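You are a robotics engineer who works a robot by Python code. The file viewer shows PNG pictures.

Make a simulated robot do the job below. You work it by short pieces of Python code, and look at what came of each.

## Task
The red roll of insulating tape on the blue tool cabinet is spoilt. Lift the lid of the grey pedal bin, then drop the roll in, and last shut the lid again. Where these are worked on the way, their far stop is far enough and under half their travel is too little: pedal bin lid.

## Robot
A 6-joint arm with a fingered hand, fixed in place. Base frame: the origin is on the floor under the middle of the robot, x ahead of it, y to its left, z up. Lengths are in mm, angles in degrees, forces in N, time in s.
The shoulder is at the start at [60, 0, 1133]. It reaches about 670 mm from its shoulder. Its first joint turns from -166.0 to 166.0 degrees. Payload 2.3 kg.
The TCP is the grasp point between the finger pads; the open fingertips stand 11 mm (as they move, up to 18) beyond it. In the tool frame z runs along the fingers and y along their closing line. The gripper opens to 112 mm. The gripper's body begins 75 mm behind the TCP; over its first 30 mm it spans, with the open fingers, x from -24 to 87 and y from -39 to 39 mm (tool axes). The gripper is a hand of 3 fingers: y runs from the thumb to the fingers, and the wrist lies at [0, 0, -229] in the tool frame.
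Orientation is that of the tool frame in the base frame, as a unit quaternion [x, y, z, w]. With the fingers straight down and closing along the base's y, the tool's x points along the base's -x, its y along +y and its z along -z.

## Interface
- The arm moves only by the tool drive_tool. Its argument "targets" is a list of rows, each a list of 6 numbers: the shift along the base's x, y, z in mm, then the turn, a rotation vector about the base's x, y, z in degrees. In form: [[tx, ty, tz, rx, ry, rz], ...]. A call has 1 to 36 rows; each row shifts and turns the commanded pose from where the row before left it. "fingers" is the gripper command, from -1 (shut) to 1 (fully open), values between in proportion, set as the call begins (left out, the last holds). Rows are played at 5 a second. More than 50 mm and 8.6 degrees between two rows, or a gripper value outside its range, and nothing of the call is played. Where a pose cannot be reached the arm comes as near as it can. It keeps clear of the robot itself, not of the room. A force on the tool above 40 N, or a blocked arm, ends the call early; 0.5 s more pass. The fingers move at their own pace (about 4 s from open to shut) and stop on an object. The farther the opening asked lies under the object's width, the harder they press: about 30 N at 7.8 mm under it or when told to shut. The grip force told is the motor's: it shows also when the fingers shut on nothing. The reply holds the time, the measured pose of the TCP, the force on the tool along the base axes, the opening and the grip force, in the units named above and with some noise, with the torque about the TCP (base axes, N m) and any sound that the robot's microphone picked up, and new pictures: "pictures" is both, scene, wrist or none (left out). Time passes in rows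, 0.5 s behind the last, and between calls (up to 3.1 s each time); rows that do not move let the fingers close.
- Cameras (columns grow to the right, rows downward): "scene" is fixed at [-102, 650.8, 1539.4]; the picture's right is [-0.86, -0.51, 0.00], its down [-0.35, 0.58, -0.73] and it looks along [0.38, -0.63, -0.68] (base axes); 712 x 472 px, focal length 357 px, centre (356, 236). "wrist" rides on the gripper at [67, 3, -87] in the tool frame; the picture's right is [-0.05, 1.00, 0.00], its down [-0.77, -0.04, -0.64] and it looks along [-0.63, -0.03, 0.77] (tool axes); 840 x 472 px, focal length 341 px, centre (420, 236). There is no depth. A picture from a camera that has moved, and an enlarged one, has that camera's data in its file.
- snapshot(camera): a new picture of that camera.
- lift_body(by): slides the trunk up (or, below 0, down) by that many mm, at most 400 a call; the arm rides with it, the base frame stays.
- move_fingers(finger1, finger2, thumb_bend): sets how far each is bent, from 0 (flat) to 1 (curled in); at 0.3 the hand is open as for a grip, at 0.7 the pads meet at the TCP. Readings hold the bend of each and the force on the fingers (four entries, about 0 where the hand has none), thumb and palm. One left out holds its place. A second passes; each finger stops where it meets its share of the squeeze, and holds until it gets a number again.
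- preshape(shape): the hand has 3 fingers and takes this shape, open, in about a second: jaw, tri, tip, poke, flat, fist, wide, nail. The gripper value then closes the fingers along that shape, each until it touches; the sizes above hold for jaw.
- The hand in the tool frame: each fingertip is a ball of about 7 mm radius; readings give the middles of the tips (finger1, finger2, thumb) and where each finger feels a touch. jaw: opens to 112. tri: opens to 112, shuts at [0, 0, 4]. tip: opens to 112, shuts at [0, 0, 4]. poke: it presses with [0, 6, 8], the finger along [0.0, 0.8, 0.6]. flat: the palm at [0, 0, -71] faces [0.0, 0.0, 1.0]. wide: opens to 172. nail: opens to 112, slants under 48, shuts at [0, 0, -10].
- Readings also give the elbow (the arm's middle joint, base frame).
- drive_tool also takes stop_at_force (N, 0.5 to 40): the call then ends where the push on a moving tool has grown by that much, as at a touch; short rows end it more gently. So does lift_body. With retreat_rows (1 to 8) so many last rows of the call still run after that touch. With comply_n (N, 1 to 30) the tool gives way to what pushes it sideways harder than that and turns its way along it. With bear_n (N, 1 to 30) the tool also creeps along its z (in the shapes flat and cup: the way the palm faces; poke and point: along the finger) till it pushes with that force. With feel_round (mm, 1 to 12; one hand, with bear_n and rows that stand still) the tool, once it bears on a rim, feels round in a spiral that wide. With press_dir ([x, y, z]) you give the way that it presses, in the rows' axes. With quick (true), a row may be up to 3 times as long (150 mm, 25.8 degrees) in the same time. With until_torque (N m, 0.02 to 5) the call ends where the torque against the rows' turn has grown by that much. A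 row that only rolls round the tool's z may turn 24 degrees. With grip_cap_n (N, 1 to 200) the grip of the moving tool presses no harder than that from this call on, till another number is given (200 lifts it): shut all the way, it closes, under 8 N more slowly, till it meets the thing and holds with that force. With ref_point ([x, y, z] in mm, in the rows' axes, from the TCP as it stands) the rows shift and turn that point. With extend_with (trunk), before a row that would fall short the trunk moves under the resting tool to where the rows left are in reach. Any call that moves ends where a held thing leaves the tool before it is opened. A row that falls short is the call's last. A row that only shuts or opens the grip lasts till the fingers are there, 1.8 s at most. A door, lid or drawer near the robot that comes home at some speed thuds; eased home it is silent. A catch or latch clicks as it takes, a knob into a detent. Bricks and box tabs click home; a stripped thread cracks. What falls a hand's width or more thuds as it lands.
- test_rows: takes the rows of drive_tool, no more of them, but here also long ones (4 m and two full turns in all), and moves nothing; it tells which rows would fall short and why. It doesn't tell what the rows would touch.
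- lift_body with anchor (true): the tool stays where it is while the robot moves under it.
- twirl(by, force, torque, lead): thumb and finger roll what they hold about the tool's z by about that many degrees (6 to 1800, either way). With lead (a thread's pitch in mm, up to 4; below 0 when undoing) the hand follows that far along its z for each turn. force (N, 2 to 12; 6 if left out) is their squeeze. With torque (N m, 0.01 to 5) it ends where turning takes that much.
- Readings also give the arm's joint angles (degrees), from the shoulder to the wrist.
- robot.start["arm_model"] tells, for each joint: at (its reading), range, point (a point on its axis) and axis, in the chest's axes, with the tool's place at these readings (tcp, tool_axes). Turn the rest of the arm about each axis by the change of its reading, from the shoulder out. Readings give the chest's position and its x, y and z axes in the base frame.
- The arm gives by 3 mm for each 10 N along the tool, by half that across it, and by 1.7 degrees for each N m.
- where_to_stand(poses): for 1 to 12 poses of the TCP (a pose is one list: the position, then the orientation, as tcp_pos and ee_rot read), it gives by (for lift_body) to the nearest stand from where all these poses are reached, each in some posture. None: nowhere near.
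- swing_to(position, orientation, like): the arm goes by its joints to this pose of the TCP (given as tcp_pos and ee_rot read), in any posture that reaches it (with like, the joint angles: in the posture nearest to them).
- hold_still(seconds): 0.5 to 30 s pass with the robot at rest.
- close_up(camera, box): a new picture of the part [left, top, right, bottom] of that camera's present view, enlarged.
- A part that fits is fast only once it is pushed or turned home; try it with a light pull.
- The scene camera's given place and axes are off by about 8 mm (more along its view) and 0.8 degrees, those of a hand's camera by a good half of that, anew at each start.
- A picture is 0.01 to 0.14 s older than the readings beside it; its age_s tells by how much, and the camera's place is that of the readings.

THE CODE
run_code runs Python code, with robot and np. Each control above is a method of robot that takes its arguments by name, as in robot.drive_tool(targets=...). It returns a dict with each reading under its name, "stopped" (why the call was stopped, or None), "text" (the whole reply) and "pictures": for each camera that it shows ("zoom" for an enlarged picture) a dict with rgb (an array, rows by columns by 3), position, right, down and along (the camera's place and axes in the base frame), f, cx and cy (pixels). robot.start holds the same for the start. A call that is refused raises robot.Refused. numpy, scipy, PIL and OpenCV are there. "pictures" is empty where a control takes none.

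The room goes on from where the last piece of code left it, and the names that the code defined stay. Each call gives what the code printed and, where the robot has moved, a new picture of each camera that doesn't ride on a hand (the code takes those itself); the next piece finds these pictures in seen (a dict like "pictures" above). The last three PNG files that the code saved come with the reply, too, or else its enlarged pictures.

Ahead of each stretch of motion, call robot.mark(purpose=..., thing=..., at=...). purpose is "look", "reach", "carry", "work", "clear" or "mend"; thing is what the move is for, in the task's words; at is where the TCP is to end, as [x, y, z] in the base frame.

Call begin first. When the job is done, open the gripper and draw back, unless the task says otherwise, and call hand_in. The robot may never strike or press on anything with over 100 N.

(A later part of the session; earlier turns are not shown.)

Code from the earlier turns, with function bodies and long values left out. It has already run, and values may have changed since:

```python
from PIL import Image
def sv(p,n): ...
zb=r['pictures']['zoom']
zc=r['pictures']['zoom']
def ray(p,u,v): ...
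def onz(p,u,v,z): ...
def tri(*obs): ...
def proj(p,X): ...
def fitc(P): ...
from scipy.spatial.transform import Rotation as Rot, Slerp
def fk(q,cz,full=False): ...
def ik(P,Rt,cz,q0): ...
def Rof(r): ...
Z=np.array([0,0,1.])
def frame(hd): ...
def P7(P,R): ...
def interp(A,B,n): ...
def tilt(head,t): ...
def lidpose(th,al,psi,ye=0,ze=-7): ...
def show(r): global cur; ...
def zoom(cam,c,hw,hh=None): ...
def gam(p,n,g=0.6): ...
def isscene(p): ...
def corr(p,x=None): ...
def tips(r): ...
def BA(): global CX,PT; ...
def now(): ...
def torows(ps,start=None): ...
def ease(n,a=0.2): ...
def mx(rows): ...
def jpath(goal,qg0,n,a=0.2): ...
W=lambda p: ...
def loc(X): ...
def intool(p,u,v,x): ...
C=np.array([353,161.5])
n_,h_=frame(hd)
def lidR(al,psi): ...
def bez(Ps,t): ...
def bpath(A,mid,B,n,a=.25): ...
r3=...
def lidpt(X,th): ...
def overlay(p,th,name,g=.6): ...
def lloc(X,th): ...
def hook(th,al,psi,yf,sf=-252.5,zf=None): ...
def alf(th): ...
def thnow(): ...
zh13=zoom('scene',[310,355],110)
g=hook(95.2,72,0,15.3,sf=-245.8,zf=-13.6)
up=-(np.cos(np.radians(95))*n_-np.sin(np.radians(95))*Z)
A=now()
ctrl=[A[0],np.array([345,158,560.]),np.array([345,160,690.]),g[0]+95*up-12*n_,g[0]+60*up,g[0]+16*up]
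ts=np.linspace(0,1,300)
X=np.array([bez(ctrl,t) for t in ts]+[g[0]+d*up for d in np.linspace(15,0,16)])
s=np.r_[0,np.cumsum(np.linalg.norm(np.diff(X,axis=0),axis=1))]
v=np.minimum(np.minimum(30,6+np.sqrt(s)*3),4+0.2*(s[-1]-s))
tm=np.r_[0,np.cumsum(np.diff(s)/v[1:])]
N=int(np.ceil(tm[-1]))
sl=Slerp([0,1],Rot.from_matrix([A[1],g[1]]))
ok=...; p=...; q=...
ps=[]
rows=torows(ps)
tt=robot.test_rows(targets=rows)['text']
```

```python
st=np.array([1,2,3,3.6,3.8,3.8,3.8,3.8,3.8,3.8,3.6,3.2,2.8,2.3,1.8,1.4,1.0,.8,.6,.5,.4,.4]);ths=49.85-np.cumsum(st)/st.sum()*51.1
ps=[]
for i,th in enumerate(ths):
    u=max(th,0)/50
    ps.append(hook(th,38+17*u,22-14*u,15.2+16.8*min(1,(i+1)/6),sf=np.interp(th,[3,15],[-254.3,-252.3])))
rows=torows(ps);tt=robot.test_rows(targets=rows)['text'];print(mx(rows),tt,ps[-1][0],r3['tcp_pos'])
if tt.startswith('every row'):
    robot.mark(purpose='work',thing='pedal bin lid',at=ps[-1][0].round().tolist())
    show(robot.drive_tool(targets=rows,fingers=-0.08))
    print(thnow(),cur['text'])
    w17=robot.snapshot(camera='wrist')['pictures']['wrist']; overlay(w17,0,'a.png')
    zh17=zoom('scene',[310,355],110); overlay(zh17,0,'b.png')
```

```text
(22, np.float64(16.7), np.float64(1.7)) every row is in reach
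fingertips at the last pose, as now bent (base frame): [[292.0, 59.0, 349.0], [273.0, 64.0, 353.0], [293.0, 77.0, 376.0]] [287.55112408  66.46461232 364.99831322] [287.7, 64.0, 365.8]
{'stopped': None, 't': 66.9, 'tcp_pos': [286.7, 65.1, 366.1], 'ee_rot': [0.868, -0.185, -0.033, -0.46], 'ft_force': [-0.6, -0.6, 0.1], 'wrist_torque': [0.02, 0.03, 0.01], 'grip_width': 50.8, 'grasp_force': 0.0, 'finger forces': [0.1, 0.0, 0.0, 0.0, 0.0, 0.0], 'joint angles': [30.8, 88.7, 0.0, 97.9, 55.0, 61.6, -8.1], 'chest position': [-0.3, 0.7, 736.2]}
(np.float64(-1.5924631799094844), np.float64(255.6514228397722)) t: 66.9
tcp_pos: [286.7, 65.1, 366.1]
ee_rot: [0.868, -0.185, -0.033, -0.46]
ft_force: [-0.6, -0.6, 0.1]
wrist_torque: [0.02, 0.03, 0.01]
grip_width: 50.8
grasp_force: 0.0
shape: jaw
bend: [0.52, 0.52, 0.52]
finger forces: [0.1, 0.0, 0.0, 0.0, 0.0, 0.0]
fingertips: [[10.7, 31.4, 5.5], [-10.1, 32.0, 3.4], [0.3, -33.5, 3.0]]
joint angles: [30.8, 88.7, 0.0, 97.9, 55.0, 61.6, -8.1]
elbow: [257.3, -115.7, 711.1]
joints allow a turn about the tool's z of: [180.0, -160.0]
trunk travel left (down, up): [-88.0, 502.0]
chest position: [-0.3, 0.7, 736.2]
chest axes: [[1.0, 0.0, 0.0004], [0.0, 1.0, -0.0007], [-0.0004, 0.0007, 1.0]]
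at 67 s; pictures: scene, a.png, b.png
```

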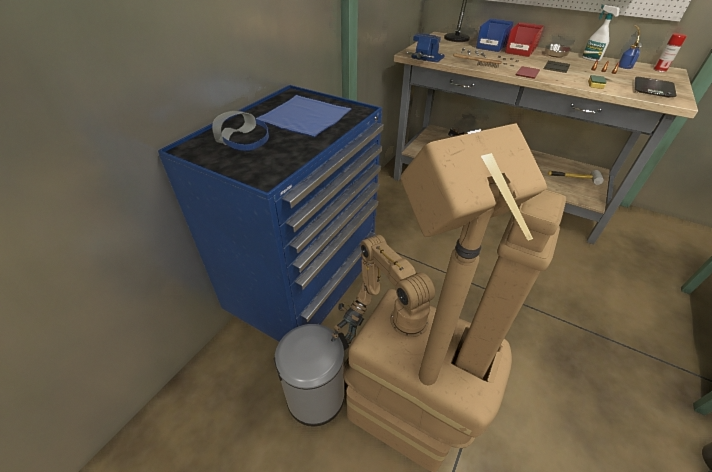

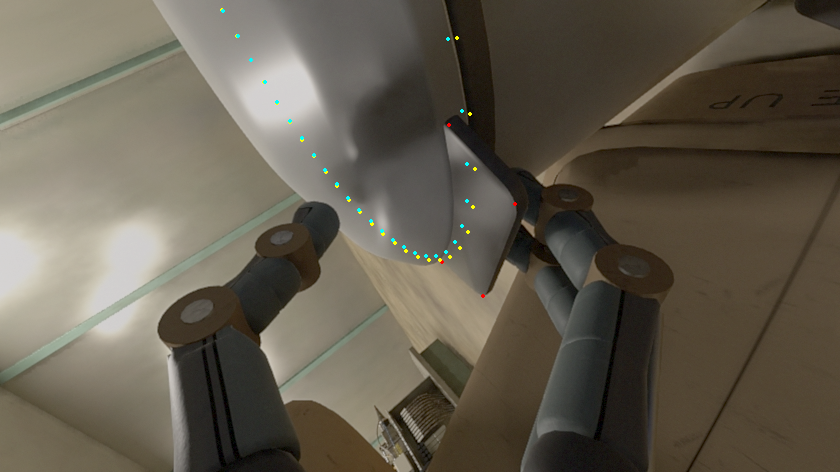

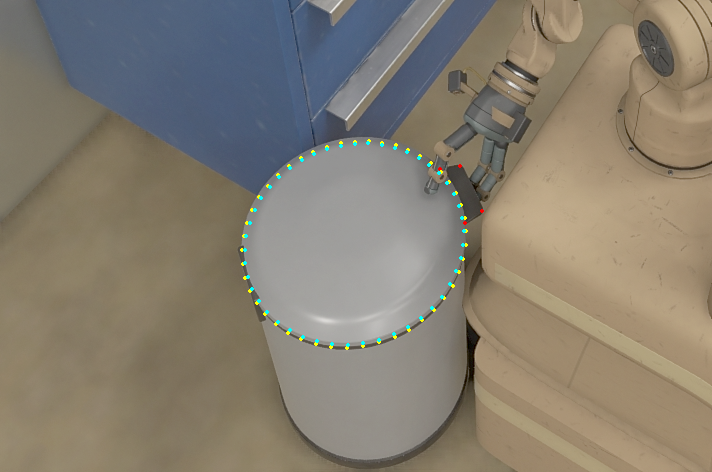

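```python
A=now();B=(np.array([300,-50,520.]),lidR(46,24))
ps=bpath(A,[A[0]+[-20,-60,-3],np.array([280,-45,390.])],B,14,.3)
rows=torows(ps);tt=robot.test_rows(targets=rows)['text'];print(mx(rows),tt)
print([loc(p+R@[-10,32,4]) for p,R in ps[:5]])
if tt.startswith('every row'):
    robot.mark(purpose='clear',thing='pedal bin lid',at=B[0].tolist())
    show(robot.drive_tool(targets=rows,fingers=1));print(cur['text'].split('\n')[-1])
    e1=robot.close_up(camera='scene',box=[250,300,400,440])['pictures']['zoom']
    e2=robot.close_up(camera='scene',box=[150,70,400,230])['pictures']['zoom']
    Image.fromarray(np.hstack([zb['rgb'],e1['rgb']])).save('a.png');Image.fromarray(np.hstack([zc['rgb'],e2['rgb']])).save('b.png')
```

```text
(14, np.float64(22.3), np.float64(0.8)) every row is in reach
fingertips at the last pose, as now bent (base frame): [[296.0, -67.0, 491.0], [278.0, -62.0, 497.0], [314.0, -27.0, 540.0]]
[array([-262. ,    7.9,  -11.2]), array([-270.2,    5.2,  -11.1]), array([-283.2,    0. ,  -10. ]), array([-300.1,   -8.4,   -5.8]), array([-317.2,  -19.5,    4. ])]
{'stopped': None, 't': 70.2, 'tcp_pos': [298.1, -48.9, 521.6], 'ee_rot': [0.887, -0.2, -0.072, -0.409], 'ft_force': [-0.5, -0.2, 0.6], 'wrist_torque': [0.03, -0.02, -0.03], 'grip_width': 112.3, 'grasp_force': 0.0, 'finger forces': [0.0, 0.0, 0.1, 0.1, 0.1, 0.0], 'joint angles': [43.7, 53.5, 0.0, 100.6, 14.8, 80.7, 20.5], 'chest position': [-0.4, 0.5, 736.2]}
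chest axes: [[1.0, 0.0, 0.0005], [0.0, 1.0, -0.0004], [-0.0005, 0.0004, 1.0]]
at 70 s; pictures: scene, a.png, b.png
```

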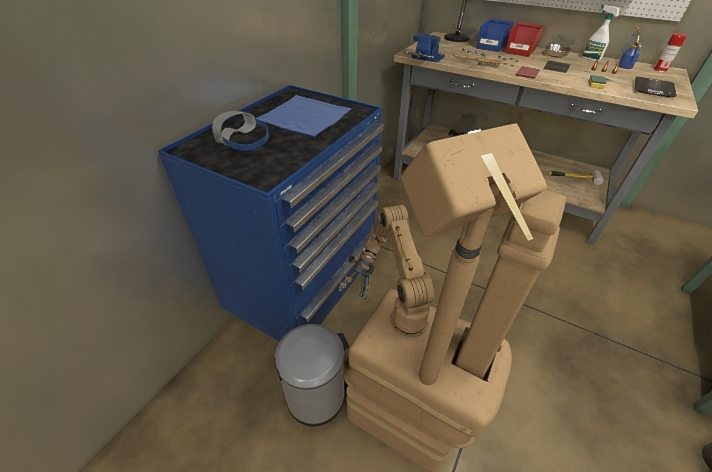

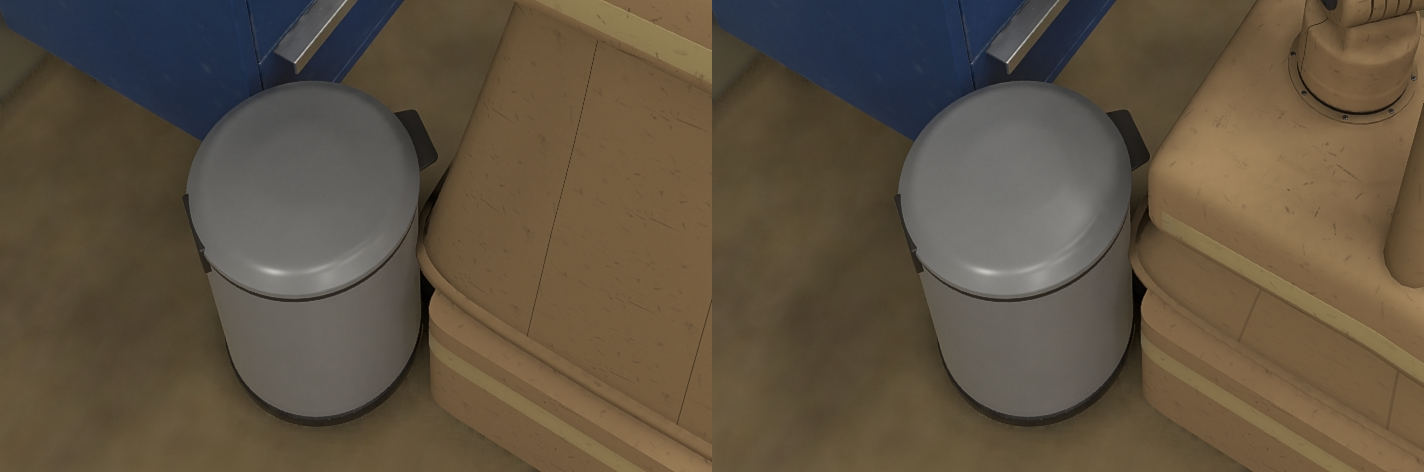

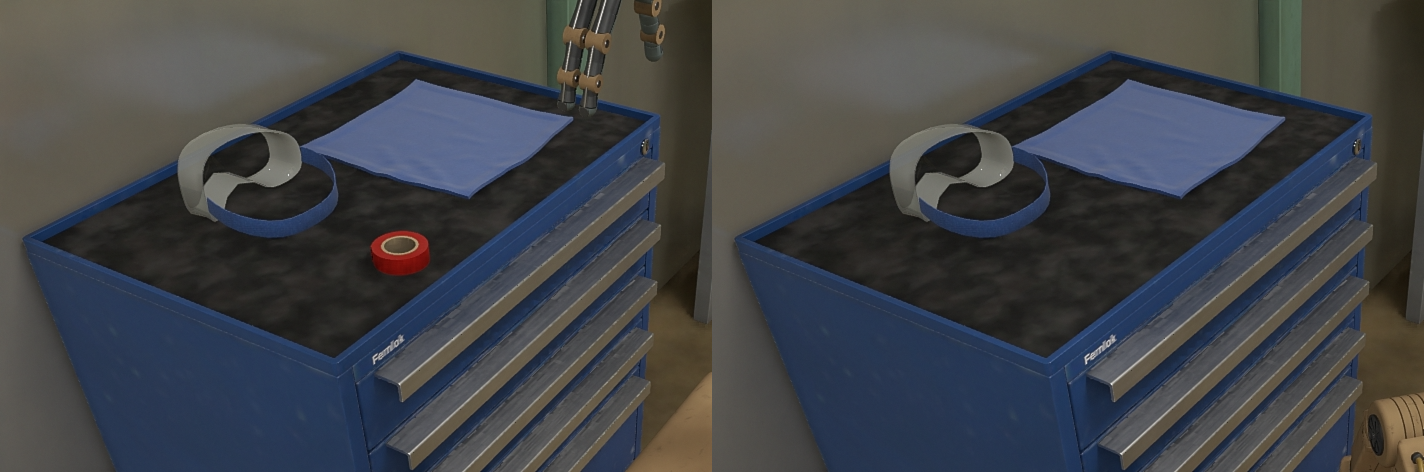

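Request:
hand_in()

```text
Handed in.
```

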